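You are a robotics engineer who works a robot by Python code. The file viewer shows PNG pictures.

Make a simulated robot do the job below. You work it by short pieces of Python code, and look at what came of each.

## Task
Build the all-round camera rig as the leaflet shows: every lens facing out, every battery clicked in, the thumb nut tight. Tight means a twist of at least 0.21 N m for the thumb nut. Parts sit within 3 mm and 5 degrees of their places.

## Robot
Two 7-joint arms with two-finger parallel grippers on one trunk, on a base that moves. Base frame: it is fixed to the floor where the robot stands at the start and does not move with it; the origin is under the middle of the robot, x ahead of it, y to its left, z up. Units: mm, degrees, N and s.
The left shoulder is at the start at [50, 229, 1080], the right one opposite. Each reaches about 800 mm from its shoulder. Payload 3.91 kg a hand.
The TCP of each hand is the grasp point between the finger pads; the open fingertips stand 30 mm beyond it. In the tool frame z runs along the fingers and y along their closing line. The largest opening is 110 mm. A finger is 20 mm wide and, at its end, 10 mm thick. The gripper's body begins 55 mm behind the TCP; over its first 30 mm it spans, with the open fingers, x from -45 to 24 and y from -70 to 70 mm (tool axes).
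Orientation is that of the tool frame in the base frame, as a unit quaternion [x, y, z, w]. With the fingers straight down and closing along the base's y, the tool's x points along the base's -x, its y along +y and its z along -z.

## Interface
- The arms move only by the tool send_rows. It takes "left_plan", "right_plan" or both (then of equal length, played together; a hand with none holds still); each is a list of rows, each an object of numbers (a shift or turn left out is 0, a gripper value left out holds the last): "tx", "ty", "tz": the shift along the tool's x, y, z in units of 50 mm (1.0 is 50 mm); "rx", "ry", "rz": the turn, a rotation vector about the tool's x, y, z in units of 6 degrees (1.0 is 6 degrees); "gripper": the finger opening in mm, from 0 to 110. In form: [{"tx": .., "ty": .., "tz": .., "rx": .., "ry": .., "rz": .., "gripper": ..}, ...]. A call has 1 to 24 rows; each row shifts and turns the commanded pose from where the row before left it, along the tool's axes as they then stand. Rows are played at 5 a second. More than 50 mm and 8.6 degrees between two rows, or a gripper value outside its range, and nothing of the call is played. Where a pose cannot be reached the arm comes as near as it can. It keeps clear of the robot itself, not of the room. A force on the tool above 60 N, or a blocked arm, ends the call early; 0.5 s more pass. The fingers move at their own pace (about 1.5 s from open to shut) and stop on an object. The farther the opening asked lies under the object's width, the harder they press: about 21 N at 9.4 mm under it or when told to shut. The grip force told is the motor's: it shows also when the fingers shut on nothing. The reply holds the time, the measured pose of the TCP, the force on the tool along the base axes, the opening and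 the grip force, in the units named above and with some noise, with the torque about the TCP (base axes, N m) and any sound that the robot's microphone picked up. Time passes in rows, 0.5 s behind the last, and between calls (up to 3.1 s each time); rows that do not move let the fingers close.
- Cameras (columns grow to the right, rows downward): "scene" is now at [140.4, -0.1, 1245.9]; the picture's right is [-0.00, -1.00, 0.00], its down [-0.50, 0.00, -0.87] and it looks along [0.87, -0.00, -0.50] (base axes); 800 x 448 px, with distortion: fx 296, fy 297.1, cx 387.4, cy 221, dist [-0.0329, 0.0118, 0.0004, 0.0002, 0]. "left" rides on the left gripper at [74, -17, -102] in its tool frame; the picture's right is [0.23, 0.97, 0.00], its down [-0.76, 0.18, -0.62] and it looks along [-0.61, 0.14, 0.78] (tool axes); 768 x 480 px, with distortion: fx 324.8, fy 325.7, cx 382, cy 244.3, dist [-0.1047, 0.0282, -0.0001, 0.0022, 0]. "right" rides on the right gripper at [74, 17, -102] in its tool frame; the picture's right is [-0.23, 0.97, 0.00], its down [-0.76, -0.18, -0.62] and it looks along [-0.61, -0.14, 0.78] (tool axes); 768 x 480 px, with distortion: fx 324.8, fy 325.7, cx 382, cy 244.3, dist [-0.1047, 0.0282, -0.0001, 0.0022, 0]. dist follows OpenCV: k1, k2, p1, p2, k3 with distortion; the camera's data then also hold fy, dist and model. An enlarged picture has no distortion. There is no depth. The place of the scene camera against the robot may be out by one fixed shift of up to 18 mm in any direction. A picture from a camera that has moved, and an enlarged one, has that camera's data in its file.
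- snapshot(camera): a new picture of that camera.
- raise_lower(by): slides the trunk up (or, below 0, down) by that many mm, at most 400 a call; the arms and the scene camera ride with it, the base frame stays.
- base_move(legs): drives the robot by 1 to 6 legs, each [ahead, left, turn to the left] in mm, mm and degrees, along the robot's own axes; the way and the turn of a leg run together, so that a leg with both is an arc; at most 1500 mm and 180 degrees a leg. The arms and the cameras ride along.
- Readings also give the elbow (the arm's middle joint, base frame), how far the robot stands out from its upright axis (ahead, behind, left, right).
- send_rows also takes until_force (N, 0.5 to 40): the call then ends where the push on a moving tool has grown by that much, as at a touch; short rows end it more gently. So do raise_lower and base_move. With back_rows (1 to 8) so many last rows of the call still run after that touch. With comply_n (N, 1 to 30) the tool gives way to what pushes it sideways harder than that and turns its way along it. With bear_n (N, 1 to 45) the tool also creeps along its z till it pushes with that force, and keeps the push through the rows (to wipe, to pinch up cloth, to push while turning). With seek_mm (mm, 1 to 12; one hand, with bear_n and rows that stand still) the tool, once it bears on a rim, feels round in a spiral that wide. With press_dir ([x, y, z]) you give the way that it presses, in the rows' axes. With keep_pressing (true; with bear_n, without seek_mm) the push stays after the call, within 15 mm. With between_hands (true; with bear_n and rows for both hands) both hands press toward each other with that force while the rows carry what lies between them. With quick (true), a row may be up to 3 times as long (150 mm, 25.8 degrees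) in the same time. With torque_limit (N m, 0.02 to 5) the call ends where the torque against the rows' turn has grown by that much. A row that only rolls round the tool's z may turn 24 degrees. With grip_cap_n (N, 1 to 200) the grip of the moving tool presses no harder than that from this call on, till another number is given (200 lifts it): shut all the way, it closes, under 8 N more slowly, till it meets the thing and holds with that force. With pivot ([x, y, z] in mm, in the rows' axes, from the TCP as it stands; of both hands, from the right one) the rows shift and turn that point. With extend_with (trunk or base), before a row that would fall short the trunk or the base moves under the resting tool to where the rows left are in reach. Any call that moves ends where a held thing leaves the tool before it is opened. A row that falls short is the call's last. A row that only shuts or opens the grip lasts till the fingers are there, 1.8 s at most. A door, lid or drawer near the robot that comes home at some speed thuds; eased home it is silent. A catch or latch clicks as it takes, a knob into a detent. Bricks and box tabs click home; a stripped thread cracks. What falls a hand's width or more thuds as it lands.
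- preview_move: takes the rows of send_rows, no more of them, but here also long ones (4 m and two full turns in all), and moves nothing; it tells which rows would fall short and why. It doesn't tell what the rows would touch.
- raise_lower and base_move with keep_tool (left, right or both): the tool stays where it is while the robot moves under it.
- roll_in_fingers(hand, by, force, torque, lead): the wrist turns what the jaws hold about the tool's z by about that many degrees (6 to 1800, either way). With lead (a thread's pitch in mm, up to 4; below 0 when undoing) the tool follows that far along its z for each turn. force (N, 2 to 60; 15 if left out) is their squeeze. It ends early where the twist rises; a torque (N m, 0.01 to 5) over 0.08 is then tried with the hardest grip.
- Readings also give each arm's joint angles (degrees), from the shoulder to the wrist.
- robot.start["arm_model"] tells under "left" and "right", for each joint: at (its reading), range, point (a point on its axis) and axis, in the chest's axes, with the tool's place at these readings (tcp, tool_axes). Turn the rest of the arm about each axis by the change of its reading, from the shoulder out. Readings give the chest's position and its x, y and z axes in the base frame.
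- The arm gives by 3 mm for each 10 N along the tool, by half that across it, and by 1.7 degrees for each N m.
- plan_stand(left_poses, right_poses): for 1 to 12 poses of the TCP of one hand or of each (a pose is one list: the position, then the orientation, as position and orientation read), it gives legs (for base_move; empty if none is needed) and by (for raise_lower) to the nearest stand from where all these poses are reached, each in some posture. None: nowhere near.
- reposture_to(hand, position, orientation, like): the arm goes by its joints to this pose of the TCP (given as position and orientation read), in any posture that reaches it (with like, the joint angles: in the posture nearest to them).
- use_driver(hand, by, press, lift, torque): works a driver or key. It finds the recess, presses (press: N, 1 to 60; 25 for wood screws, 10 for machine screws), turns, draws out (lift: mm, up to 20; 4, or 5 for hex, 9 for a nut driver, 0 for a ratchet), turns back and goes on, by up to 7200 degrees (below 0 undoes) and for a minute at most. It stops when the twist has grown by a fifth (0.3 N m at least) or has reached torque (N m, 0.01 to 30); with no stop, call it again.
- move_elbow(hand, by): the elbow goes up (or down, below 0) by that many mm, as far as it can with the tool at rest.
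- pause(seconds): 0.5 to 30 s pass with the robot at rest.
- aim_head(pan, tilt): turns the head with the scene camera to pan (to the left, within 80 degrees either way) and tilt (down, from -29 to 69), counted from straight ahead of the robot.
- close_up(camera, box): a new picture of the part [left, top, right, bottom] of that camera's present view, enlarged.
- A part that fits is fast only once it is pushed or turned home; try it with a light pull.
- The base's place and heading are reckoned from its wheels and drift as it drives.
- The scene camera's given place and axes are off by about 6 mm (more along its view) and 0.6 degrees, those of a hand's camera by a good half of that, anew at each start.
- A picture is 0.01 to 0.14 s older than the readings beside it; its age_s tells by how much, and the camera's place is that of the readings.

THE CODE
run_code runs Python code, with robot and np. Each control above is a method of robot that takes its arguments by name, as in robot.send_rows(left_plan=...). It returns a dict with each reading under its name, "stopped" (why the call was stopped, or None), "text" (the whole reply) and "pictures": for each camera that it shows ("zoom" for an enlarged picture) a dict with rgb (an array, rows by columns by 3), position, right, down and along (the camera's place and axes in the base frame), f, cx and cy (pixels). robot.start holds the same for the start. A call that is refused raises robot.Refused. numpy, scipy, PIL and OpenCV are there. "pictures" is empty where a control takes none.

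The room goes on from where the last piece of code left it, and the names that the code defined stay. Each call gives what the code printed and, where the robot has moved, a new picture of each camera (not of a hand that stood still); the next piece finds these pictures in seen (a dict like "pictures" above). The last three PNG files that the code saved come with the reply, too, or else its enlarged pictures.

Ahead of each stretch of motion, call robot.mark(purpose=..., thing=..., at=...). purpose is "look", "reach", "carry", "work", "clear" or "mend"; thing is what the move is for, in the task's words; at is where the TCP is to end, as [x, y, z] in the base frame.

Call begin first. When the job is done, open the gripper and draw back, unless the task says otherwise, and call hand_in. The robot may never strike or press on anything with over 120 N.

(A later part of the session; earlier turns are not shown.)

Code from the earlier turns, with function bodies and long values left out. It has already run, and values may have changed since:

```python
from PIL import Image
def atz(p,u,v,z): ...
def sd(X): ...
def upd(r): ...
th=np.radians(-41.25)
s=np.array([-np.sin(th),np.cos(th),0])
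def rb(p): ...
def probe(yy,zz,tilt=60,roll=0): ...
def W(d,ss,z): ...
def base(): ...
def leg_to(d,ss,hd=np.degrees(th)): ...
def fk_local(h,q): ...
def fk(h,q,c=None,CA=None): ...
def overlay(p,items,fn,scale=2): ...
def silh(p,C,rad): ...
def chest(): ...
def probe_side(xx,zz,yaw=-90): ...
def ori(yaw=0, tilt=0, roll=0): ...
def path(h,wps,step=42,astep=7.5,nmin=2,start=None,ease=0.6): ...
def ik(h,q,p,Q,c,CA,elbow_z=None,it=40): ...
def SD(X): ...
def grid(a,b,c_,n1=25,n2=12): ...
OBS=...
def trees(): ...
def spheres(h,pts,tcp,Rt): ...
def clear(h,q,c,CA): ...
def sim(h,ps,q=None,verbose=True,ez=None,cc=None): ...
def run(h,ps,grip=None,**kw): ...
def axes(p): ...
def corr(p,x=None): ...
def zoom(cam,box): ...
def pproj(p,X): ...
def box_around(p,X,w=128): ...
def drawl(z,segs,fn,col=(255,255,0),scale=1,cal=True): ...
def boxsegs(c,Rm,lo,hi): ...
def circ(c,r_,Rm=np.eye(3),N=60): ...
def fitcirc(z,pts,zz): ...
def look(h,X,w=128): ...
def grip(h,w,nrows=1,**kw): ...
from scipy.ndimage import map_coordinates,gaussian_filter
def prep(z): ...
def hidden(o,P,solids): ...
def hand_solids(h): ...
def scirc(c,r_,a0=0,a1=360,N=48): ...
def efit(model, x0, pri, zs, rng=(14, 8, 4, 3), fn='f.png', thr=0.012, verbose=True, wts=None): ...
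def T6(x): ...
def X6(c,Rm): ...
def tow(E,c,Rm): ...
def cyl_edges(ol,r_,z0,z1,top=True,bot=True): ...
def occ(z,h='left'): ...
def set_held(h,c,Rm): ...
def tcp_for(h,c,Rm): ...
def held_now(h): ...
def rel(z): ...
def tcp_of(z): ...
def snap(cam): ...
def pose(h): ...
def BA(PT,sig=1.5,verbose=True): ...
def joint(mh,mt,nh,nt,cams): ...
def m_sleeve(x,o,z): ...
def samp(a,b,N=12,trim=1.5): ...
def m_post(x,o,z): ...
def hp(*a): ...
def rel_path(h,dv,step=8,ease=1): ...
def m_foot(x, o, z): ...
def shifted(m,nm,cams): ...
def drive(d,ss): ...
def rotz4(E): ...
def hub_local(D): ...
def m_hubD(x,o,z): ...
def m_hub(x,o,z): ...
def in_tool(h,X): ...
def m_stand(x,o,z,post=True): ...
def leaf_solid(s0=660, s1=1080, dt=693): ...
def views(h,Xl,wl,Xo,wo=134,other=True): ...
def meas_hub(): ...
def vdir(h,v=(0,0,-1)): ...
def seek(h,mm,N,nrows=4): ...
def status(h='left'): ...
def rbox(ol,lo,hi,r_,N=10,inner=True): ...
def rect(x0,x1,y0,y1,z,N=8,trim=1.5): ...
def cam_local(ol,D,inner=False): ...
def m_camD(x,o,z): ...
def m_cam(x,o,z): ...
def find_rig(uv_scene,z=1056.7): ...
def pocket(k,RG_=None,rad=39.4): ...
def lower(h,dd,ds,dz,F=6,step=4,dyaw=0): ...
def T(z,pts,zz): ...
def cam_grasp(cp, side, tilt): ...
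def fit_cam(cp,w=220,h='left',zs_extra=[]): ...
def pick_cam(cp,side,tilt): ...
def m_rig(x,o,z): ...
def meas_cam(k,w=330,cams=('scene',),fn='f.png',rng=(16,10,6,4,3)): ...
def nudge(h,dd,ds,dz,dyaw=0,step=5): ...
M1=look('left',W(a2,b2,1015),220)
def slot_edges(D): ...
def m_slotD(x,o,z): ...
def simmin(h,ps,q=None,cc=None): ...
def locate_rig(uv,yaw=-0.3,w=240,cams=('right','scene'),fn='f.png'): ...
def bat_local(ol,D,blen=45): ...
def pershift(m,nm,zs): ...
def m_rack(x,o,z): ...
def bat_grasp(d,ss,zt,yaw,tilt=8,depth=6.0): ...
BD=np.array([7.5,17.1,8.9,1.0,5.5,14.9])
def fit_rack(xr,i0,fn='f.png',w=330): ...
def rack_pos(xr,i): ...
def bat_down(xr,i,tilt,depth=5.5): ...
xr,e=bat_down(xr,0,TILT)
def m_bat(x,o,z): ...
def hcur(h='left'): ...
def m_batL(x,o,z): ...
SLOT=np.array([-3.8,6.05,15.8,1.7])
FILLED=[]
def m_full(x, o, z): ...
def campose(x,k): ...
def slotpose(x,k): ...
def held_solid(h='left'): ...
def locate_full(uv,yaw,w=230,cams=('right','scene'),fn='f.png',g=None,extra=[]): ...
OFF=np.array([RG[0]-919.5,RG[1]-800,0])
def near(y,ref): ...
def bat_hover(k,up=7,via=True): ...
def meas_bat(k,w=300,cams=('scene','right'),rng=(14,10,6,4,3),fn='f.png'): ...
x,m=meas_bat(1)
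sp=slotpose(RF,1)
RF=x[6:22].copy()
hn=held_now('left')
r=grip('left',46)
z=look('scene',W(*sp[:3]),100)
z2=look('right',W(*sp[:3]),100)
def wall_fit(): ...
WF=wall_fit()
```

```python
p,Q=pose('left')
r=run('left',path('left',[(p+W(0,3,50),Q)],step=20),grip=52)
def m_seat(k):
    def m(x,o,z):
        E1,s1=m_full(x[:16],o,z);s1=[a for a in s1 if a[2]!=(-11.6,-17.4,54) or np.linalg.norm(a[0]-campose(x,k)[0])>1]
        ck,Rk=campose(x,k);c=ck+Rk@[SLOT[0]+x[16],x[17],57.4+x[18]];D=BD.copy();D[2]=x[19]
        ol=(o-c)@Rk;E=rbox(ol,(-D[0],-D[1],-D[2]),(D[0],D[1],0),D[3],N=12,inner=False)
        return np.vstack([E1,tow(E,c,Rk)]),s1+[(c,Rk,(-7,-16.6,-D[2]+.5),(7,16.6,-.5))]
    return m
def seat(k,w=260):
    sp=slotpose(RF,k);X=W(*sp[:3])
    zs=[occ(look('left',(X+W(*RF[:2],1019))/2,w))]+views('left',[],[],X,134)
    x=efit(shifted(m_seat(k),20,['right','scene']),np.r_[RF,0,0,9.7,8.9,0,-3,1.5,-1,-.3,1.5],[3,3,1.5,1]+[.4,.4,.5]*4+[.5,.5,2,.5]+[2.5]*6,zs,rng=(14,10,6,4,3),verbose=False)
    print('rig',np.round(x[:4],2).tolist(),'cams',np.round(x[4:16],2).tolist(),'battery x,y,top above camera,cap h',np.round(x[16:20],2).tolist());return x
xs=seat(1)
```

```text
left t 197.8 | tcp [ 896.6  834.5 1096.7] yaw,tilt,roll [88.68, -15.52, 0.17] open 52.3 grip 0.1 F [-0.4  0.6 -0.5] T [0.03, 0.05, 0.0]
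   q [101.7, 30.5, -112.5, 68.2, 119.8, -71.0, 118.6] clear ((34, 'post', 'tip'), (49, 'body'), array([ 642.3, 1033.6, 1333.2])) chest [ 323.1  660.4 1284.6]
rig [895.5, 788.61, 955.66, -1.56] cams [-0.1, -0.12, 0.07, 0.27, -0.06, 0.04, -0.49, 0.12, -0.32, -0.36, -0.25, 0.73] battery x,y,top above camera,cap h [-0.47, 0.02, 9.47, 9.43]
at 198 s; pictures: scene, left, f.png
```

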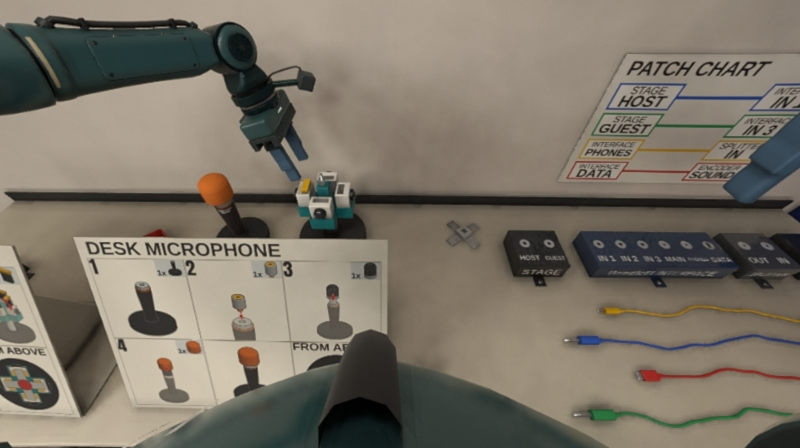

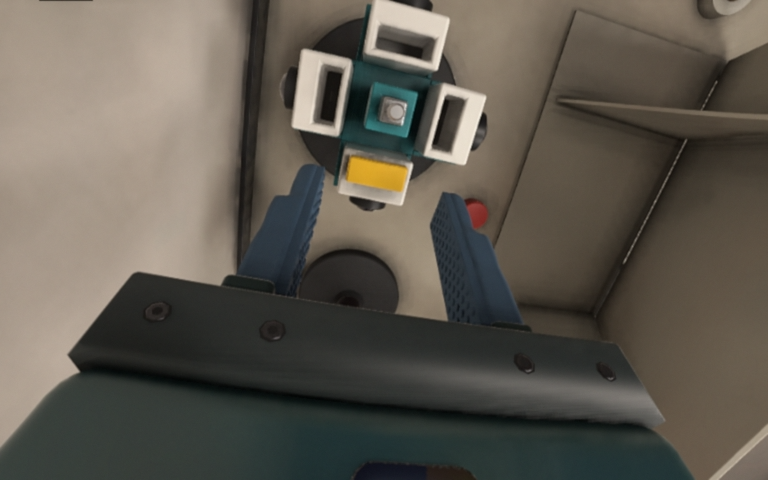

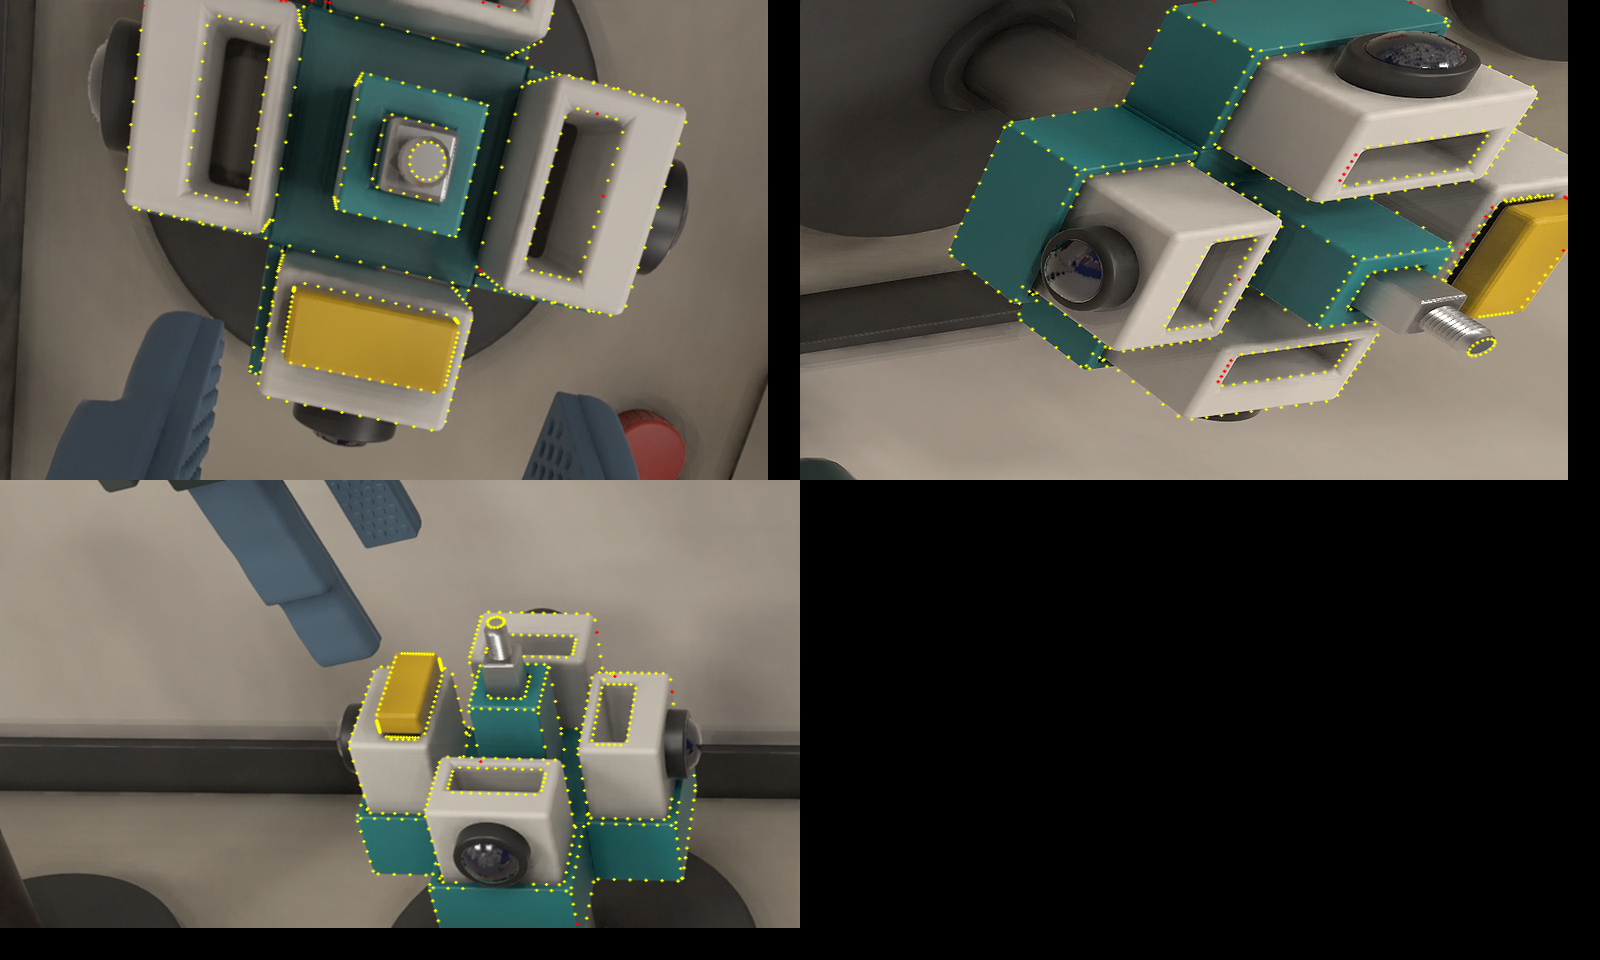

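```python
RF=xs[:16].copy()
ck,Rk=campose(RF,3);z=look('left',ck+Rk@[-4,0,45],128);sg=[]
for dep,col in((30,(0,255,255)),(34,(255,255,0)),(38,(255,0,0))):
    sg.append((ck+np.array([[-9.55,-15.4,57.4-dep],[1.95,-15.4,57.4-dep],[1.95,15.4,57.4-dep],[-9.55,15.4,57.4-dep],[-9.55,-15.4,57.4-dep]])@Rk.T,col))
z['rgb']=(255*(z['rgb']/255)**.6).astype(np.uint8);a1=drawl(z,sg,None)
ck,Rk=T6([864.04,790.06,961.34,178.95,0,0]);sg=[]
for dep,col in((30,(0,255,255)),(34,(255,255,0)),(38,(255,0,0))):
    sg.append((ck+np.array([[-9.55,-15.4,57.4-dep],[1.95,-15.4,57.4-dep],[1.95,15.4,57.4-dep],[-9.55,15.4,57.4-dep],[-9.55,-15.4,57.4-dep]])@Rk.T,col))
zz=dict(M1);zz['rgb']=(255*(M1['rgb']/255)**.6).astype(np.uint8)
Image.fromarray(np.vstack([np.hstack([a1,z['rgb']]),np.hstack([drawl(zz,sg,None),zz['rgb']])])).save('g.png')
sp=slotpose(RF,1);z=look('scene',W(*sp[:3]),60);Image.fromarray(z['rgb']).save('h.png')
import glob;fs=sorted(glob.glob('/workdir/runs/start0/02[78]*'));print(fs)
```

```text
[]
at 198 s; pictures: g.png, h.png
```

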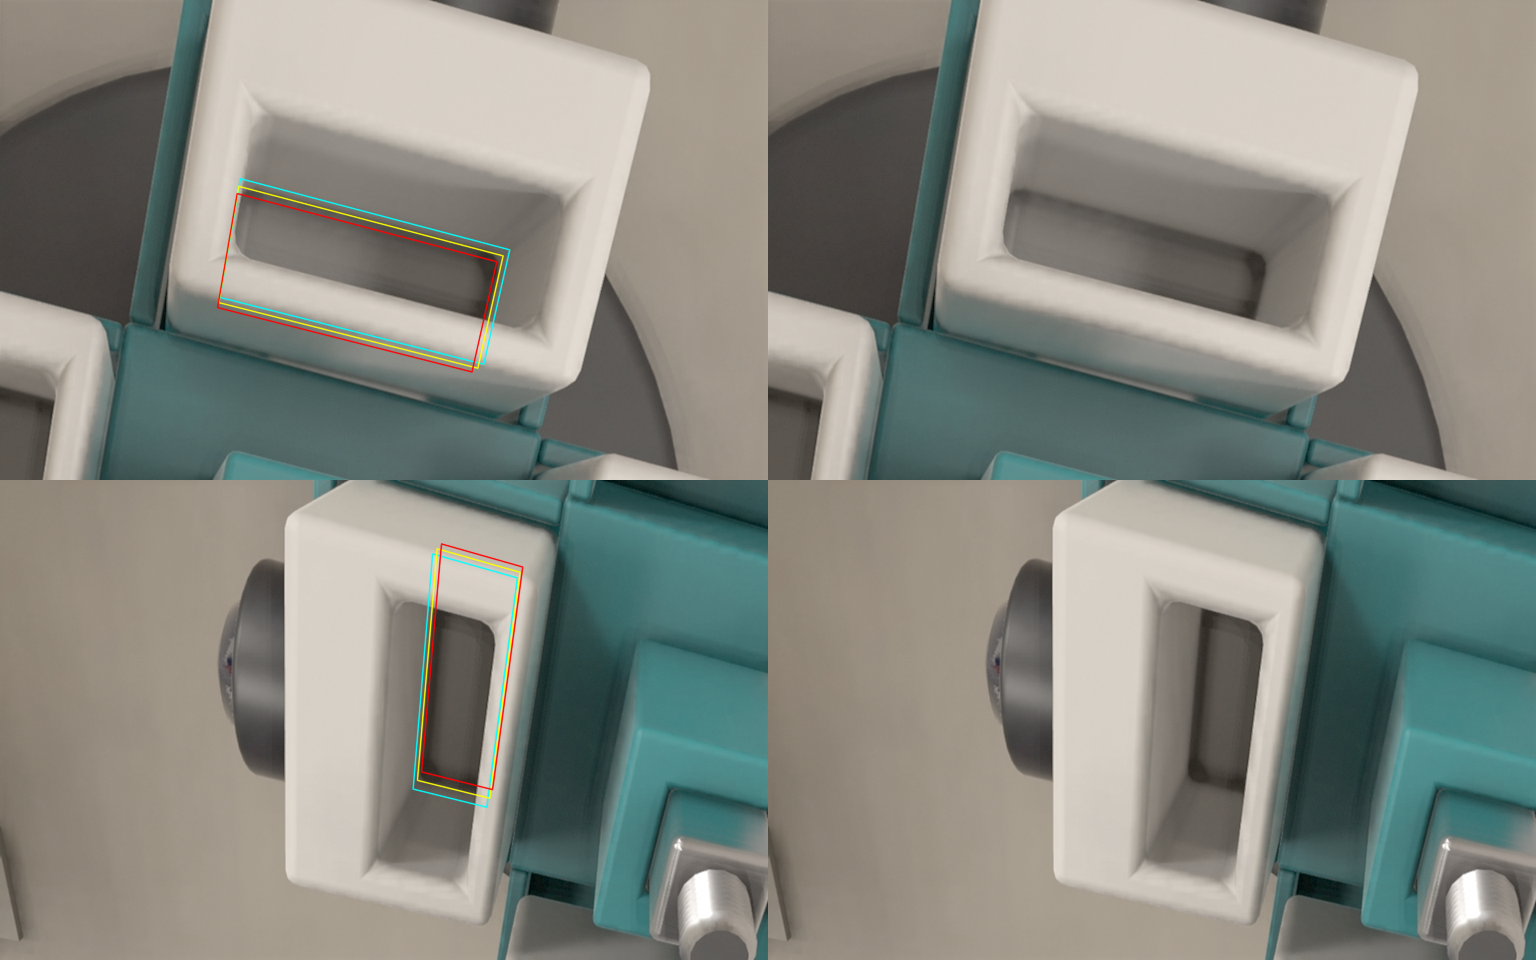

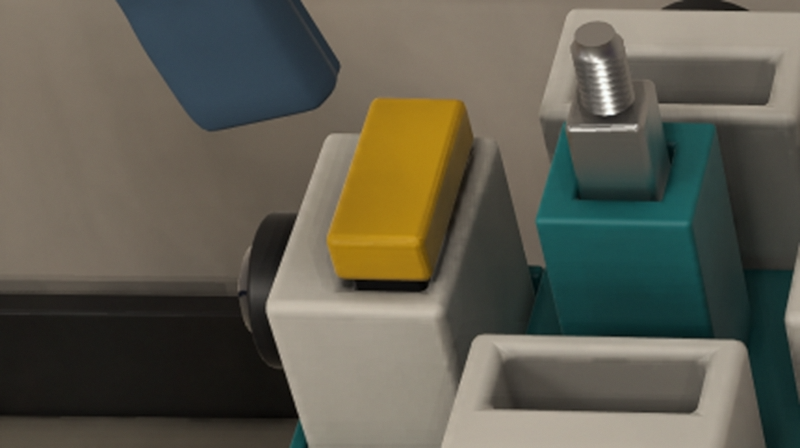

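```python
def drive(ss,gap=697):
    d0,k=WF;lg=leg_to(d0+k*ss-gap,ss,np.degrees(th)-np.degrees(np.arctan(k)));r=upd(robot.base_move(legs=[lg]));status('left');print('base',sd(base()[0]),base()[1]);return r
TILT=-10;RACK=np.array([778.5,1510.5])
ps=path('left',[(W(850,868,1160),ori(89,TILT))])
r=run('left',ps,grip=52)
G,Qc=bat_grasp(RACK[0],RACK[1]+46.15,905.3,89.2,TILT)
robot.mark(purpose='reach',thing='battery',at=G.tolist())
r=drive(1335);WF=wall_fit()
```

```text
left t 198.9 | tcp [ 848.6  869.5 1163.2] yaw,tilt,roll [88.64, -10.21, -0.08] open 52.3 grip 0.1 F [-0.1  0.7  1.2] T [0.03, -0.01, 0.0]
   q [113.8, 39.1, -114.8, 82.8, 117.7, -77.4, 125.5] clear ((113, 'post', 'tip'), (97, 'body'), array([ 603.2, 1072.1, 1376.6])) chest [ 322.6  659.3 1282.5]
left t 205.0 | tcp [ 862.6 1531.4 1162.6] yaw,tilt,roll [86.81, -10.31, 0.09] open 52.3 grip 0.1 F [-0.8 -0.2  0. ] T [-0.03, -0.01, 0.01]
   q [113.6, 39.0, -114.8, 82.7, 117.8, -77.4, 125.4] clear ((144, 'rigleaf', 'body'), (81, 'body'), array([ 624.8, 1743.4, 1375.8])) chest [ 329.8 1340.8 1282.7]
base [ 330.4 1339.3    0. ] -42.7
wall: d(s)=1002.4+0.0127 s  (0.72 deg), n=53; robot to strip 689.0; heading vs wall -0.73
at 205 s; pictures: scene, right, left
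```

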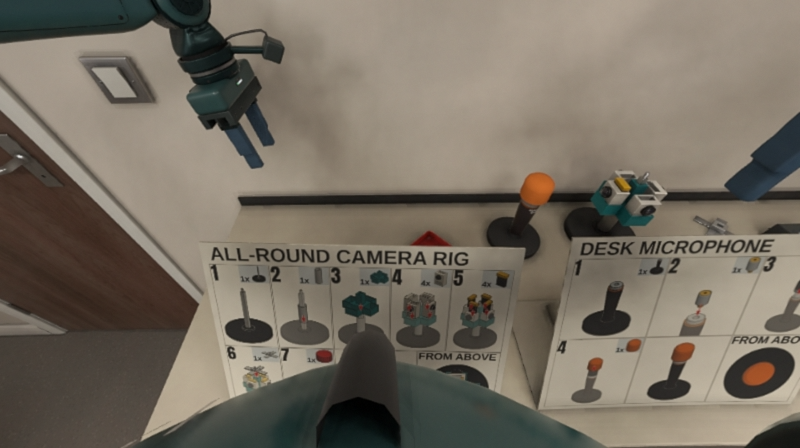

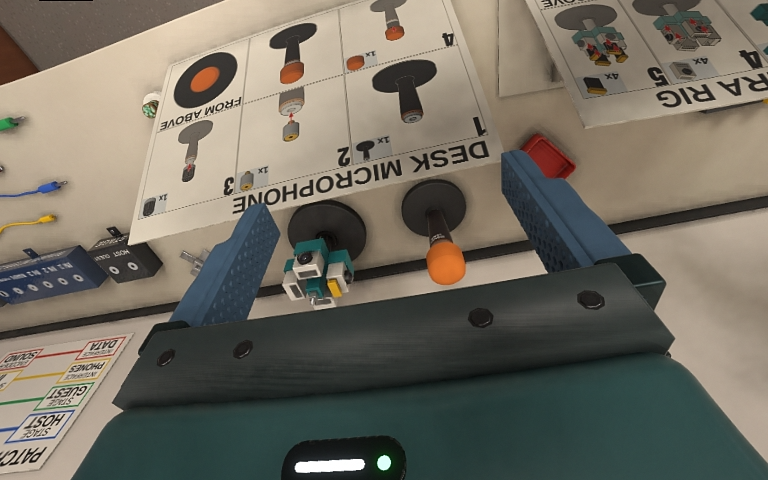

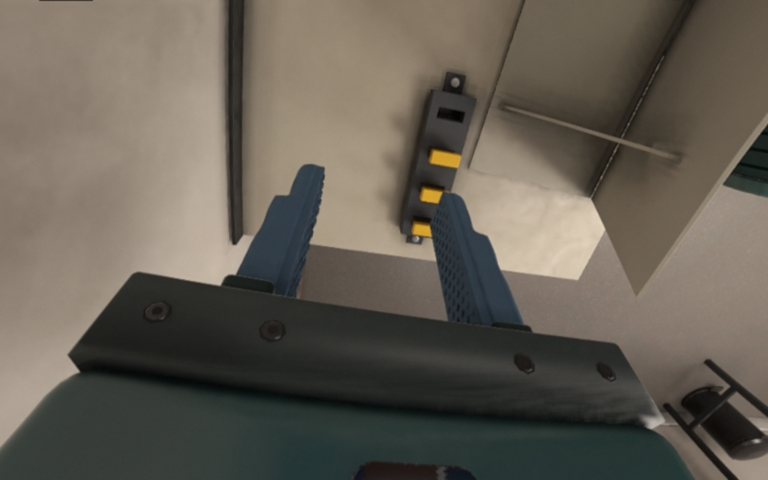

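```python
import inspect
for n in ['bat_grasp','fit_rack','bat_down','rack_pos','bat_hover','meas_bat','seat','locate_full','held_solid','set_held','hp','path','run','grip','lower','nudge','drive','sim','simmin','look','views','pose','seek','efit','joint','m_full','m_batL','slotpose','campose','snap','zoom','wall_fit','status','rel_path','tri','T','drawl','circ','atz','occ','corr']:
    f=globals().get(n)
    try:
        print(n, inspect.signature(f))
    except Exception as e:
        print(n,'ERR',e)
print(xr, RACK, RF, FILLED, OFF, TILT)
p=snap('left'); 
from PIL import Image
Image.fromarray(p['rgb']).save('l.png')
p=snap('scene'); Image.fromarray(p['rgb']).save('s.png')
```

```text
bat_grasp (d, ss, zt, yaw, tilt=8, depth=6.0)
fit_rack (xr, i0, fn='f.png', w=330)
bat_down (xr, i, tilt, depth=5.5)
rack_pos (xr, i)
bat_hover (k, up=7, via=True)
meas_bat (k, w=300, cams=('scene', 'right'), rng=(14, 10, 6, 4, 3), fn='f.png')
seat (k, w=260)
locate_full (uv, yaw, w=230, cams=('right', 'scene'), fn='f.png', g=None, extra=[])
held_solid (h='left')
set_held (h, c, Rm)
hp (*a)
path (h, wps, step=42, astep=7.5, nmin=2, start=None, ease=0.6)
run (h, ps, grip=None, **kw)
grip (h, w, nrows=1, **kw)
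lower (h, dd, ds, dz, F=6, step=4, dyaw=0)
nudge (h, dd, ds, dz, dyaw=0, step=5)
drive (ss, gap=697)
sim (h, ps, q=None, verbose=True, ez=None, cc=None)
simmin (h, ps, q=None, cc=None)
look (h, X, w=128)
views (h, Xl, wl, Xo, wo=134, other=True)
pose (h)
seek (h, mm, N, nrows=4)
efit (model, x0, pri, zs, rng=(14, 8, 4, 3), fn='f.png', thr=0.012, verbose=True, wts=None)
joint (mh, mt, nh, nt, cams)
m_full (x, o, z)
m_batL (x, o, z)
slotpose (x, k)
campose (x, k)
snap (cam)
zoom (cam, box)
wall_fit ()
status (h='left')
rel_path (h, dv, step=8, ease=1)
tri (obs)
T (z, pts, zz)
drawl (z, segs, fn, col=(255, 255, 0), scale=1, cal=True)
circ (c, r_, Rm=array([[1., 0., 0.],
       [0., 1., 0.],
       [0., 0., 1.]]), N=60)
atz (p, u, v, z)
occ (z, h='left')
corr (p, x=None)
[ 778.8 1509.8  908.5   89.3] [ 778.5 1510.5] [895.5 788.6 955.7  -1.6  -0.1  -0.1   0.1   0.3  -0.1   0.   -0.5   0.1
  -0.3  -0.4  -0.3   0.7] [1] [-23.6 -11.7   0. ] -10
at 205 s; pictures: l.png, s.png
```

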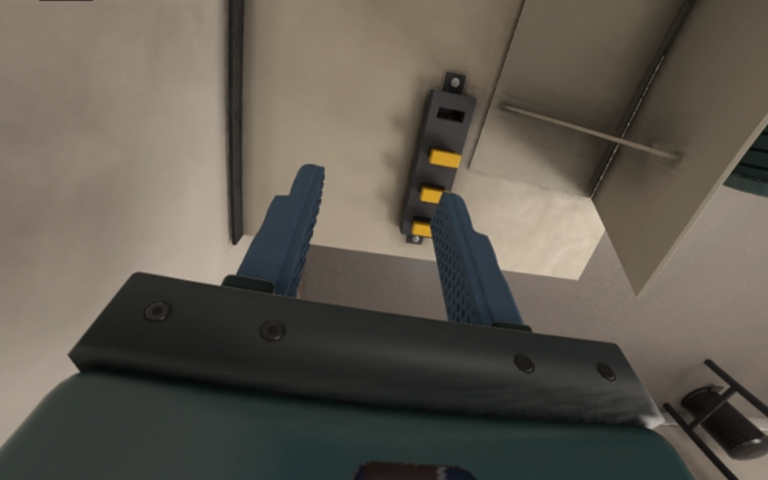

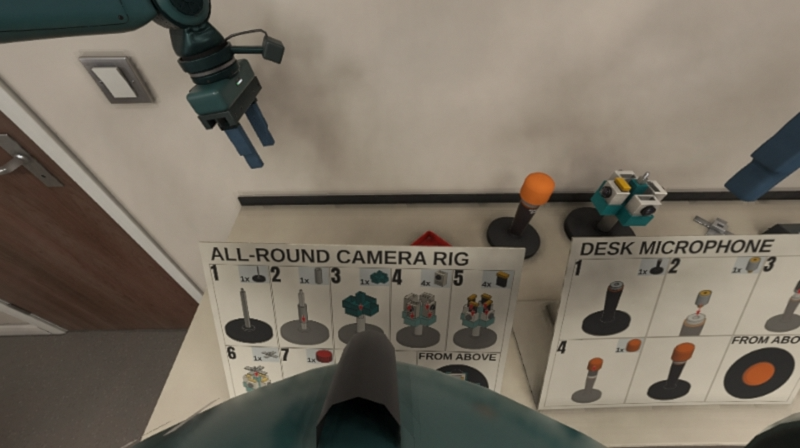

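```python
p=snap('left')
for uv in [(445,158),(431,194),(421,229)]:
    print(SD(atz(p,uv[0],uv[1],906.5)))
x1=SD(atz(p,445,158,906.5))
xr0=np.array([x1[0],x1[1]-46.15,906.5,89.3])
xr=fit_rack(xr0,1,w=200)
print(xr)
print(SD(atz(p,640,297,1123)))
import dis
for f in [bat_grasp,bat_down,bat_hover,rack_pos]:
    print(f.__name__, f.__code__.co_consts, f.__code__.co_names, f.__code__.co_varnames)
```

```text
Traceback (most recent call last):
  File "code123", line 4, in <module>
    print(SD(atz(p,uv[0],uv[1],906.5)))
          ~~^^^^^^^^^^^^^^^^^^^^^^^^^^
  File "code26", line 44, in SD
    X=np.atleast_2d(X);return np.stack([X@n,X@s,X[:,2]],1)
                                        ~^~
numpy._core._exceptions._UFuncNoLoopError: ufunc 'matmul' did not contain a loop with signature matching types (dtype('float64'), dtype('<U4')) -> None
at 205 s; pictures: none, as the robot has not moved
```

```python
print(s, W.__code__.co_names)
n=np.array([s[1],-s[0],0.0])
print(n, SD(W(1,2,3)))
p=snap('left')
for uv in [(445,158),(431,194),(421,229)]:
    print(SD(atz(p,uv[0],uv[1],906.5)))
print(SD(atz(p,640,297,1123)))
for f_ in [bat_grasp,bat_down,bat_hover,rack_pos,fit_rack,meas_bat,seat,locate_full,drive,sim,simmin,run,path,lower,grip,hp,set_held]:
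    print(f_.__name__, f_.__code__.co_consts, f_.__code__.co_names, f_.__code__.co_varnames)
```

```text
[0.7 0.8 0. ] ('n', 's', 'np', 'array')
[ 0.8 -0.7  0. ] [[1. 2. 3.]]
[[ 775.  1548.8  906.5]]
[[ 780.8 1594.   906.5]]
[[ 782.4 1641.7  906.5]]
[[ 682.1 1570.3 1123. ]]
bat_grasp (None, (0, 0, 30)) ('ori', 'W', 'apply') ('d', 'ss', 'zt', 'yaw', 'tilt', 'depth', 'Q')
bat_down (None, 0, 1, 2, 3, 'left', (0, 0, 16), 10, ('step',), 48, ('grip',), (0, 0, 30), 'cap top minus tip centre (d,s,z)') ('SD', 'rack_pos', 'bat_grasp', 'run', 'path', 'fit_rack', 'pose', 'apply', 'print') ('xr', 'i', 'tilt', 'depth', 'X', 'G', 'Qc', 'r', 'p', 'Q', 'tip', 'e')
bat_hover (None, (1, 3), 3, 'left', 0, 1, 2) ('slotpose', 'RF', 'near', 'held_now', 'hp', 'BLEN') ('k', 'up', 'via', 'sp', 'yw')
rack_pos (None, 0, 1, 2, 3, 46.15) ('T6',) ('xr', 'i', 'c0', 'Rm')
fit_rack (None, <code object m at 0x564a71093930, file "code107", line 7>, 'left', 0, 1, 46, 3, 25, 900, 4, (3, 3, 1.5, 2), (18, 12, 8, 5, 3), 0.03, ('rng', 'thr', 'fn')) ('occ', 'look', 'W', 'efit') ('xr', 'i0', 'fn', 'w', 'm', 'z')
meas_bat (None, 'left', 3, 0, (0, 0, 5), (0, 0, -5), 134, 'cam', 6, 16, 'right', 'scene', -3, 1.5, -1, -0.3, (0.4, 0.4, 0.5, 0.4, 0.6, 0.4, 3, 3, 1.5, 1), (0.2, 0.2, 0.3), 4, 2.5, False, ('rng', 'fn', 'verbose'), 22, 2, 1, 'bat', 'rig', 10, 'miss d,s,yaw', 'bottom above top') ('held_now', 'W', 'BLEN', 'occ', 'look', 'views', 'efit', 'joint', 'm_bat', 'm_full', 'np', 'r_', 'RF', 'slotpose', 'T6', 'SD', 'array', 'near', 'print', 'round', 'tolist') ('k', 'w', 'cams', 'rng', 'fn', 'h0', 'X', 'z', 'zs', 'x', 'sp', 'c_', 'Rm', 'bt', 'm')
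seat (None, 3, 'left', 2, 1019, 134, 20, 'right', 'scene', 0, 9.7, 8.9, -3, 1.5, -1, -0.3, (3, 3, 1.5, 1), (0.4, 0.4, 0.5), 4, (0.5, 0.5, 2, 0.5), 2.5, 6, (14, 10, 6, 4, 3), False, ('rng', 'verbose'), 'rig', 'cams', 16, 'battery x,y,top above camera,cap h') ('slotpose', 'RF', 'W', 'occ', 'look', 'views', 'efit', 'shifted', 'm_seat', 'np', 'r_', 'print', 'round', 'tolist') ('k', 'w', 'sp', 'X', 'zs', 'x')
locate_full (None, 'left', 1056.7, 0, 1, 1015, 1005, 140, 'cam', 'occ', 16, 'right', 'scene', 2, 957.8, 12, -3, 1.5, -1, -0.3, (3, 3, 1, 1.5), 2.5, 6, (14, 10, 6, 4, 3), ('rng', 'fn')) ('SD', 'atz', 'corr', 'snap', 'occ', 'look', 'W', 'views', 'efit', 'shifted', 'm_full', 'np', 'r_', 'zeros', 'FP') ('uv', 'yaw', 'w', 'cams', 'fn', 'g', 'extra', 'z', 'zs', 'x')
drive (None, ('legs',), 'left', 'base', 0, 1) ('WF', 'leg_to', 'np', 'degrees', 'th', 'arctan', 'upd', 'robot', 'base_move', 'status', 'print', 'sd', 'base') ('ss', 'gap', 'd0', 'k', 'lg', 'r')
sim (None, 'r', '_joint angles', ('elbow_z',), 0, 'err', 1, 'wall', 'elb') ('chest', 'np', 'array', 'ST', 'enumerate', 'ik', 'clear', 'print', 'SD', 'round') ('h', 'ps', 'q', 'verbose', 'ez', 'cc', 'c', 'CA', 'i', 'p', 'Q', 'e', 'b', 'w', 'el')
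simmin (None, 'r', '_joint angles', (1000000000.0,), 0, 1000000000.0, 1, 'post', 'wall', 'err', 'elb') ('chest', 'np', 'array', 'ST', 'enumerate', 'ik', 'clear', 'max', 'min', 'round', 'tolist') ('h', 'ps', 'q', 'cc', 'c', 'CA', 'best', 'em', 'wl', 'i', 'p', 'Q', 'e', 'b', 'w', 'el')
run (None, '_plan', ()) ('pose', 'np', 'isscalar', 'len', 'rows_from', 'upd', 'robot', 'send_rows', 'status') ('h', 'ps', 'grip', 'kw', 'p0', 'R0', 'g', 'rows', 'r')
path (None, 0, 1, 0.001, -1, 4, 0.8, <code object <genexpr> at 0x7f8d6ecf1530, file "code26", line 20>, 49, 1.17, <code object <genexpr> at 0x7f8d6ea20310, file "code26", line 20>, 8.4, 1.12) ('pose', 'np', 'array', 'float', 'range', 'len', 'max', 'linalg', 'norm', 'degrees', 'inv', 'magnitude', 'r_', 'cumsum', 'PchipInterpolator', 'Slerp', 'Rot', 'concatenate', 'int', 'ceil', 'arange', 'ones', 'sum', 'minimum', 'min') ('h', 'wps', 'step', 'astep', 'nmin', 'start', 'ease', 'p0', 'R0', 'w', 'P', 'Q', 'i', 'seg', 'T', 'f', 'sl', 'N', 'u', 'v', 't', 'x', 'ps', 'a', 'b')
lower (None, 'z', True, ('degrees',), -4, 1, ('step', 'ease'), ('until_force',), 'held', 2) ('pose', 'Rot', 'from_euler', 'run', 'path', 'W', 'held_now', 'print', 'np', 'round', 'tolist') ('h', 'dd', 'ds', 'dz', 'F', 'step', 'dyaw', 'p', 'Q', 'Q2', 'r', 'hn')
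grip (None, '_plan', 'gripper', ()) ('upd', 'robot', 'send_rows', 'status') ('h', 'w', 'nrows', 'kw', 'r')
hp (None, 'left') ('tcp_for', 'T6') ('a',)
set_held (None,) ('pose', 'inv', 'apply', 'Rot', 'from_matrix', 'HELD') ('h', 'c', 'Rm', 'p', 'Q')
at 205 s; pictures: none, as the robot has not moved
```

```python
print(SD(pose('left')[0]))
xr=fit_rack(np.array([779,1502.5,906.5,89.3]),1,w=200)
print(xr)
print(rack_pos(xr,1), SD(rack_pos(xr,1)))
print(OBS)
```

```text
9, 1021.1],
       [ 900.7, 1017.9, 1035.7],
       [ 900.7, 1017.9, 1050.4],
       [ 900.7, 1017.9, 1065. ],
       [ 905.5, 1007.3,  860. ],
       [ 905.5, 1007.3,  874.6],
       [ 905.5, 1007.3,  889.3],
       [ 905.5, 1007.3,  903.9],
       [ 905.5, 1007.3,  918.6],
       [ 905.5, 1007.3,  933.2],
       [ 905.5, 1007.3,  947.9],
       [ 905.5, 1007.3,  962.5],
       [ 905.5, 1007.3,  977.1],
       [ 905.5, 1007.3,  991.8],
       [ 905.5, 1007.3, 1006.4],
       [ 905.5, 1007.3, 1021.1],
       [ 905.5, 1007.3, 1035.7],
       [ 905.5, 1007.3, 1050.4],
       [ 905.5, 1007.3, 1065. ],
       [ 914.3,  999.6,  860. ],
       [ 914.3,  999.6,  874.6],
       [ 914.3,  999.6,  889.3],
       [ 914.3,  999.6,  903.9],
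       [ 914.3,  999.6,  918.6],
       [ 914.3,  999.6,  933.2],
       [ 914.3,  999.6,  947.9],
       [ 914.3,  999.6,  962.5],
       [ 914.3,  999.6,  977.1],
       [ 914.3,  999.6,  991.8],
       [ 914.3,  999.6, 1006.4],
       [ 914.3,  999.6, 1021.1],
       [ 914.3,  999.6, 1035.7],
       [ 914.3,  999.6, 1050.4],
       [ 914.3,  999.6, 1065. ],
       [ 925.4,  996.1,  860. ],
       [ 925.4,  996.1,  874.6],
       [ 925.4,  996.1,  889.3],
       [ 925.4,  996.1,  903.9],
       [ 925.4,  996.1,  918.6],
       [ 925.4,  996.1,  933.2],
       [ 925.4,  996.1,  947.9],
       [ 925.4,  996.1,  962.5],
       [ 925.4,  996.1,  977.1],
       [ 925.4,  996.1,  991.8],
       [ 925.4,  996.1, 1006.4],
       [ 925.4,  996.1, 1021.1],
       [ 925.4,  996.1, 1035.7],
       [ 925.4,  996.1, 1050.4],
       [ 925.4,  996.1, 1065. ],
       [ 937. ,  997.5,  860. ],
       [ 937. ,  997.5,  874.6],
       [ 937. ,  997.5,  889.3],
       [ 937. ,  997.5,  903.9],
       [ 937. ,  997.5,  918.6],
       [ 937. ,  997.5,  933.2],
       [ 937. ,  997.5,  947.9],
       [ 937. ,  997.5,  962.5],
       [ 937. ,  997.5,  977.1],
       [ 937. ,  997.5,  991.8],
       [ 937. ,  997.5, 1006.4],
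       [ 937. ,  997.5, 1021.1],
       [ 937. ,  997.5, 1035.7],
       [ 937. ,  997.5, 1050.4],
       [ 937. ,  997.5, 1065. ],
       [ 947. , 1003.5,  860. ],
       [ 947. , 1003.5,  874.6],
       [ 947. , 1003.5,  889.3],
       [ 947. , 1003.5,  903.9],
       [ 947. , 1003.5,  918.6],
       [ 947. , 1003.5,  933.2],
       [ 947. , 1003.5,  947.9],
       [ 947. , 1003.5,  962.5],
       [ 947. , 1003.5,  977.1],
       [ 947. , 1003.5,  991.8],
       [ 947. , 1003.5, 1006.4],
       [ 947. , 1003.5, 1021.1],
       [ 947. , 1003.5, 1035.7],
       [ 947. , 1003.5, 1050.4],
       [ 947. , 1003.5, 1065. ],
       [ 953.8, 1013. ,  860. ],
       [ 953.8, 1013. ,  874.6],
       [ 953.8, 1013. ,  889.3],
       [ 953.8, 1013. ,  903.9],
       [ 953.8, 1013. ,  918.6],
       [ 953.8, 1013. ,  933.2],
       [ 953.8, 1013. ,  947.9],
       [ 953.8, 1013. ,  962.5],
       [ 953.8, 1013. ,  977.1],
       [ 953.8, 1013. ,  991.8],
       [ 953.8, 1013. , 1006.4],
       [ 953.8, 1013. , 1021.1],
       [ 953.8, 1013. , 1035.7],
       [ 953.8, 1013. , 1050.4],
       [ 953.8, 1013. , 1065. ],
       [ 956. , 1024.5,  860. ],
       [ 956. , 1024.5,  874.6],
       [ 956. , 1024.5,  889.3],
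       [ 956. , 1024.5,  903.9],
       [ 956. , 1024.5,  918.6],
       [ 956. , 1024.5,  933.2],
       [ 956. , 1024.5,  947.9],
       [ 956. , 1024.5,  962.5],
       [ 956. , 1024.5,  977.1],
       [ 956. , 1024.5,  991.8],
       [ 956. , 1024.5, 1006.4],
       [ 956. , 1024.5, 1021.1],
       [ 956. , 1024.5, 1035.7],
       [ 956. , 1024.5, 1050.4],
       [ 956. , 1024.5, 1065. ]]), 'rigwedge': array([[ 734. , 1489. ,  860. ],
       [ 731.1, 1489. ,  866. ],
       [ 728.2, 1489. ,  872.1],
       [ 725.3, 1489. ,  878.1],
       [ 722.4, 1489. ,  884.1],
       [ 719.5, 1489. ,  890.2],
       [ 716.6, 1489. ,  896.2],
       [ 713.7, 1489. ,  902.2],
       [ 710.8, 1489. ,  908.3],
       [ 707.9, 1489. ,  914.3],
       [ 705. , 1489. ,  920.3],
       [ 702.1, 1489. ,  926.4],
       [ 699.2, 1489. ,  932.4],
       [ 696.3, 1489. ,  938.4],
       [ 693.4, 1489. ,  944.5],
       [ 690.6, 1489. ,  950.5],
       [ 687.7, 1489. ,  956.6],
       [ 684.8, 1489. ,  962.6],
       [ 681.9, 1489. ,  968.6],
       [ 679. , 1489. ,  974.7],
       [ 676.1, 1489. ,  980.7],
       [ 673.2, 1489. ,  986.7],
       [ 670.3, 1489. ,  992.8],
       [ 667.4, 1489. ,  998.8],
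       [ 664.5, 1489. , 1004.8],
       [ 661.6, 1489. , 1010.9],
       [ 658.7, 1489. , 1016.9],
       [ 655.8, 1489. , 1022.9],
       [ 652.9, 1489. , 1029. ],
       [ 650. , 1489. , 1035. ],
       [ 734. , 1490. ,  860. ],
       [ 731.1, 1490. ,  866. ],
       [ 728.2, 1490. ,  872.1],
       [ 725.3, 1490. ,  878.1],
       [ 722.4, 1490. ,  884.1],
       [ 719.5, 1490. ,  890.2],
       [ 716.6, 1490. ,  896.2],
       [ 713.7, 1490. ,  902.2],
       [ 710.8, 1490. ,  908.3],
       [ 707.9, 1490. ,  914.3],
       [ 705. , 1490. ,  920.3],
       [ 702.1, 1490. ,  926.4],
       [ 699.2, 1490. ,  932.4],
       [ 696.3, 1490. ,  938.4],
       [ 693.4, 1490. ,  944.5],
       [ 690.6, 1490. ,  950.5],
       [ 687.7, 1490. ,  956.6],
       [ 684.8, 1490. ,  962.6],
       [ 681.9, 1490. ,  968.6],
       [ 679. , 1490. ,  974.7],
       [ 676.1, 1490. ,  980.7],
       [ 673.2, 1490. ,  986.7],
       [ 670.3, 1490. ,  992.8],
       [ 667.4, 1490. ,  998.8],
       [ 664.5, 1490. , 1004.8],
       [ 661.6, 1490. , 1010.9],
       [ 658.7, 1490. , 1016.9],
       [ 655.8, 1490. , 1022.9],
       [ 652.9, 1490. , 1029. ],
       [ 650. , 1490. , 1035. ],
       [ 720. , 1240. ,  860. ],
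       [ 717.2, 1240. ,  866. ],
       [ 714.5, 1240. ,  872.1],
       [ 711.7, 1240. ,  878.1],
       [ 709. , 1240. ,  884.1],
       [ 706.2, 1240. ,  890.2],
       [ 703.4, 1240. ,  896.2],
       [ 700.7, 1240. ,  902.2],
       [ 697.9, 1240. ,  908.3],
       [ 695.2, 1240. ,  914.3],
       [ 692.4, 1240. ,  920.3],
       [ 689.7, 1240. ,  926.4],
       [ 686.9, 1240. ,  932.4],
       [ 684.1, 1240. ,  938.4],
       [ 681.4, 1240. ,  944.5],
       [ 678.6, 1240. ,  950.5],
       [ 675.9, 1240. ,  956.6],
       [ 673.1, 1240. ,  962.6],
       [ 670.3, 1240. ,  968.6],
       [ 667.6, 1240. ,  974.7],
       [ 664.8, 1240. ,  980.7],
       [ 662.1, 1240. ,  986.7],
       [ 659.3, 1240. ,  992.8],
       [ 656.6, 1240. ,  998.8],
       [ 653.8, 1240. , 1004.8],
       [ 651. , 1240. , 1010.9],
       [ 648.3, 1240. , 1016.9],
       [ 645.5, 1240. , 1022.9],
       [ 642.8, 1240. , 1029. ],
       [ 640. , 1240. , 1035. ],
       [ 720. , 1241. ,  860. ],
       [ 717.2, 1241. ,  866. ],
       [ 714.5, 1241. ,  872.1],
       [ 711.7, 1241. ,  878.1],
       [ 709. , 1241. ,  884.1],
       [ 706.2, 1241. ,  890.2],
       [ 703.4, 1241. ,  896.2],
       [ 700.7, 1241. ,  902.2],
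       [ 697.9, 1241. ,  908.3],
       [ 695.2, 1241. ,  914.3],
       [ 692.4, 1241. ,  920.3],
       [ 689.7, 1241. ,  926.4],
       [ 686.9, 1241. ,  932.4],
       [ 684.1, 1241. ,  938.4],
       [ 681.4, 1241. ,  944.5],
       [ 678.6, 1241. ,  950.5],
       [ 675.9, 1241. ,  956.6],
       [ 673.1, 1241. ,  962.6],
       [ 670.3, 1241. ,  968.6],
       [ 667.6, 1241. ,  974.7],
       [ 664.8, 1241. ,  980.7],
       [ 662.1, 1241. ,  986.7],
       [ 659.3, 1241. ,  992.8],
       [ 656.6, 1241. ,  998.8],
       [ 653.8, 1241. , 1004.8],
       [ 651. , 1241. , 1010.9],
       [ 648.3, 1241. , 1016.9],
       [ 645.5, 1241. , 1022.9],
       [ 642.8, 1241. , 1029. ],
       [ 640. , 1241. , 1035. ]]), 'micwedge': array([[ 725. ,  705. ,  860. ],
       [ 719.6,  705. ,  872.1],
       [ 714.3,  705. ,  884.3],
       ...,
       [ 657.7, 1050. , 1005.7],
       [ 652.4, 1050. , 1017.9],
       [ 647. , 1050. , 1030. ]], shape=(600, 3)), 'post': array([[ 919. ,  800. , 1030. ],
       [ 919. ,  800. , 1034.4],
       [ 919. ,  800. , 1038.8],
       [ 919. ,  800. , 1043.2],
       [ 919. ,  800. , 1047.6],
       [ 919. ,  800. , 1052. ]])}
at 205 s; pictures: f.png
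```

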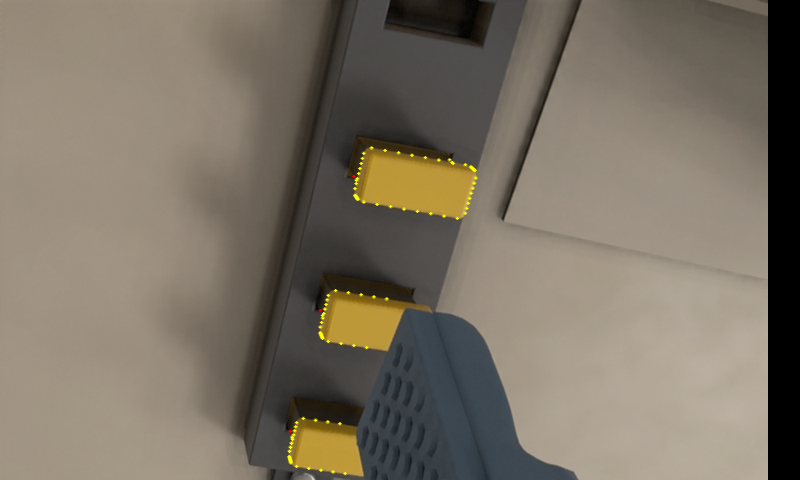

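```python
print(SD(pose('left')[0]), xr, SD(rack_pos(xr,1)))
print({k:(v.min(0).tolist(),v.max(0).tolist()) for k,v in OBS.items()})
X=SD(rack_pos(xr,1))[0]
OFF=np.array([-20.,-7.,0])
G,Qc=bat_grasp(X[0],X[1],X[2],xr[3],-10,4.5)
print(SD(G))
ps=path('left',[(G+W(48,0,130),Qc),(G+W(4,0,32),Qc)])
sim('left',ps)
sim('left',[(G,Qc)])
```

```text
[[ 862.6 1531.4 1162.6]] [ 773.3 1504.8  907.2   89.2] [[ 773.9 1551.   907.2]]
{'rigleaf': ([540.0, 1158.0, 858.0], [708.0, 1577.0, 1123.0]), 'micleaf': ([547.0, 668.0, 858.0], [707.0, 1088.0, 1123.0]), 'mic': ([900.5670301403009, 996.1194151542571, 860.0], [956.0, 1051.833209661546, 1065.0]), 'rigwedge': ([640.0, 1240.0, 860.0], [734.0, 1490.0, 1035.0]), 'micwedge': ([647.0, 705.0, 860.0], [725.0, 1050.0, 1030.0]), 'post': ([919.0, 800.0, 1030.0], [919.0, 800.0, 1052.0])}
[[ 774.  1556.2  932.2]]
0 [ 853. 1539. 1139.] err 0.0 (120, 'rigleaf', 'body') wall (95, 'body') elb [ 619. 1754. 1368.] [ 113.   41. -116.   87.  116.  -75.  127.]
1 [ 837. 1549. 1101.] err 0.0 (88, 'rigleaf', 'body') wall (112, 'body') elb [ 612. 1769. 1355.] [ 110.   45. -119.   92.  112.  -70.  129.]
2 [ 822. 1556. 1062.] err 0.0 (62, 'rigleaf', 'body') wall (129, 'body') elb [ 607. 1778. 1341.] [ 108.   47. -121.   96.  109.  -65.  132.]
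3 [ 805. 1559. 1022.] err 0.0 (45, 'rigleaf', 'body') wall (145, 'body') elb [ 605. 1783. 1327.] [ 105.   48. -124.   99.  105.  -59.  133.]
4 [ 787. 1558.  983.] err 0.0 (42, 'rigleaf', 'body') wall (163, 'body') elb [ 607. 1785. 1313.] [ 101.   49. -126.  101.  100.  -54.  136.]
5 [ 778. 1556.  964.] err 0.0 (43, 'rigleaf', 'body') wall (172, 'body') elb [ 609. 1784. 1306.] [  99.   48. -127.  102.   98.  -51.  138.]
0 [ 774. 1556.  932.] err 0.0 (40, 'rigleaf', 'fore') wall (176, 'body') elb [ 615. 1777. 1292.] [  96.   47. -129.  100.   96.  -47.  139.]
at 205 s; pictures: none, as the robot has not moved
```

```python
robot.mark(purpose='reach',thing='battery',at=G.tolist())
r=run('left',ps,grip=50)
xr=fit_rack(xr,1)
print(xr)
```

```text
left t 207.3 | tcp [ 778.7 1556.1  966.4] yaw,tilt,roll [89.05, -9.75, -0.07] open 49.9 grip 0.1 F [-0.6  0.2  0.1] T [0.0, 0.04, -0.02]
   q [95.9, 49.2, -122.9, 101.4, 95.5, -53.9, 138.1] clear ((44, 'rigleaf', 'body'), (170, 'body'), array([ 606.6, 1785.1, 1298.5])) chest [ 329.9 1339.4 1287.1]
fit [772.97, 1505.52, 908.64, 89.08] +- [0.26, 0.23, 0.47, 0.19] [(113, 0.19)]
[ 773.  1505.5  908.6   89.1]
at 207 s; pictures: scene, left, f.png
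```

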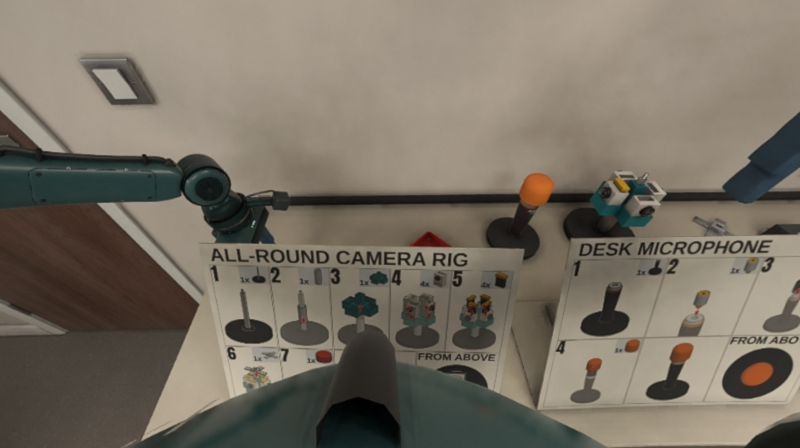

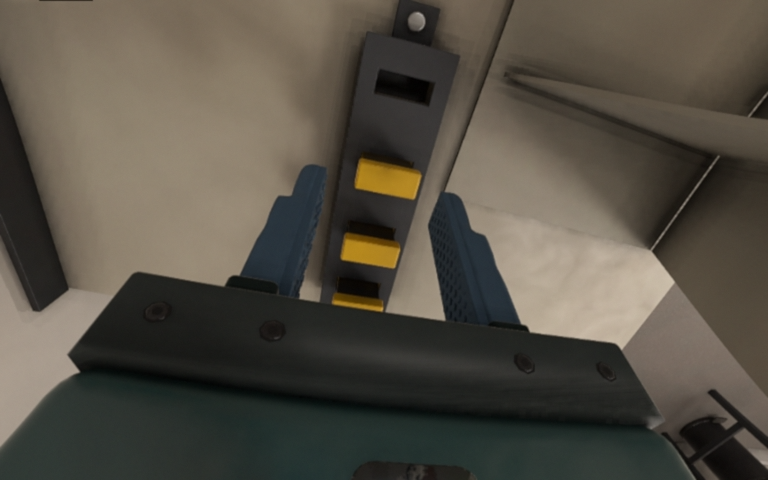

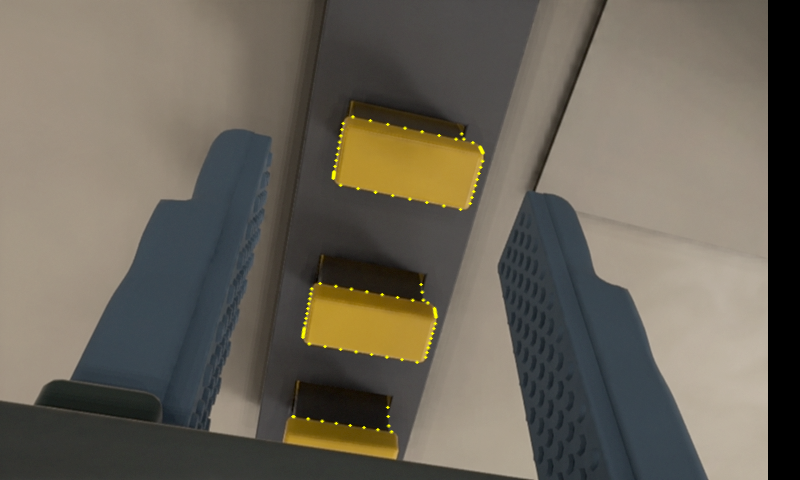

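```python
xr,e=bat_down(xr,1,-10,5.0)
print(xr,e)
```

```text
left t 208.4 | tcp [ 772.4 1558.   932.9] yaw,tilt,roll [89.0, -10.28, 0.05] open 48.1 grip 0.1 F [-0.7  0.   0.2] T [0.02, 0.01, 0.0]
   q [91.5, 48.7, -123.5, 100.0, 92.9, -50.0, 138.2] clear ((40, 'rigleaf', 'fore'), (177, 'body'), array([ 608.7, 1783.3, 1281.7])) chest [ 329.9 1339.4 1287.1]
fit [773.37, 1505.89, 908.18, 89.01] +- [0.23, 0.2, 0.4, 0.18] [(105, 0.14)]
cap top minus tip centre (d,s,z) [ 1.9 -0.6  4.8]
[ 773.4 1505.9  908.2   89. ] [ 1.9 -0.6  4.8]
at 208 s; pictures: scene, left, f.png
```

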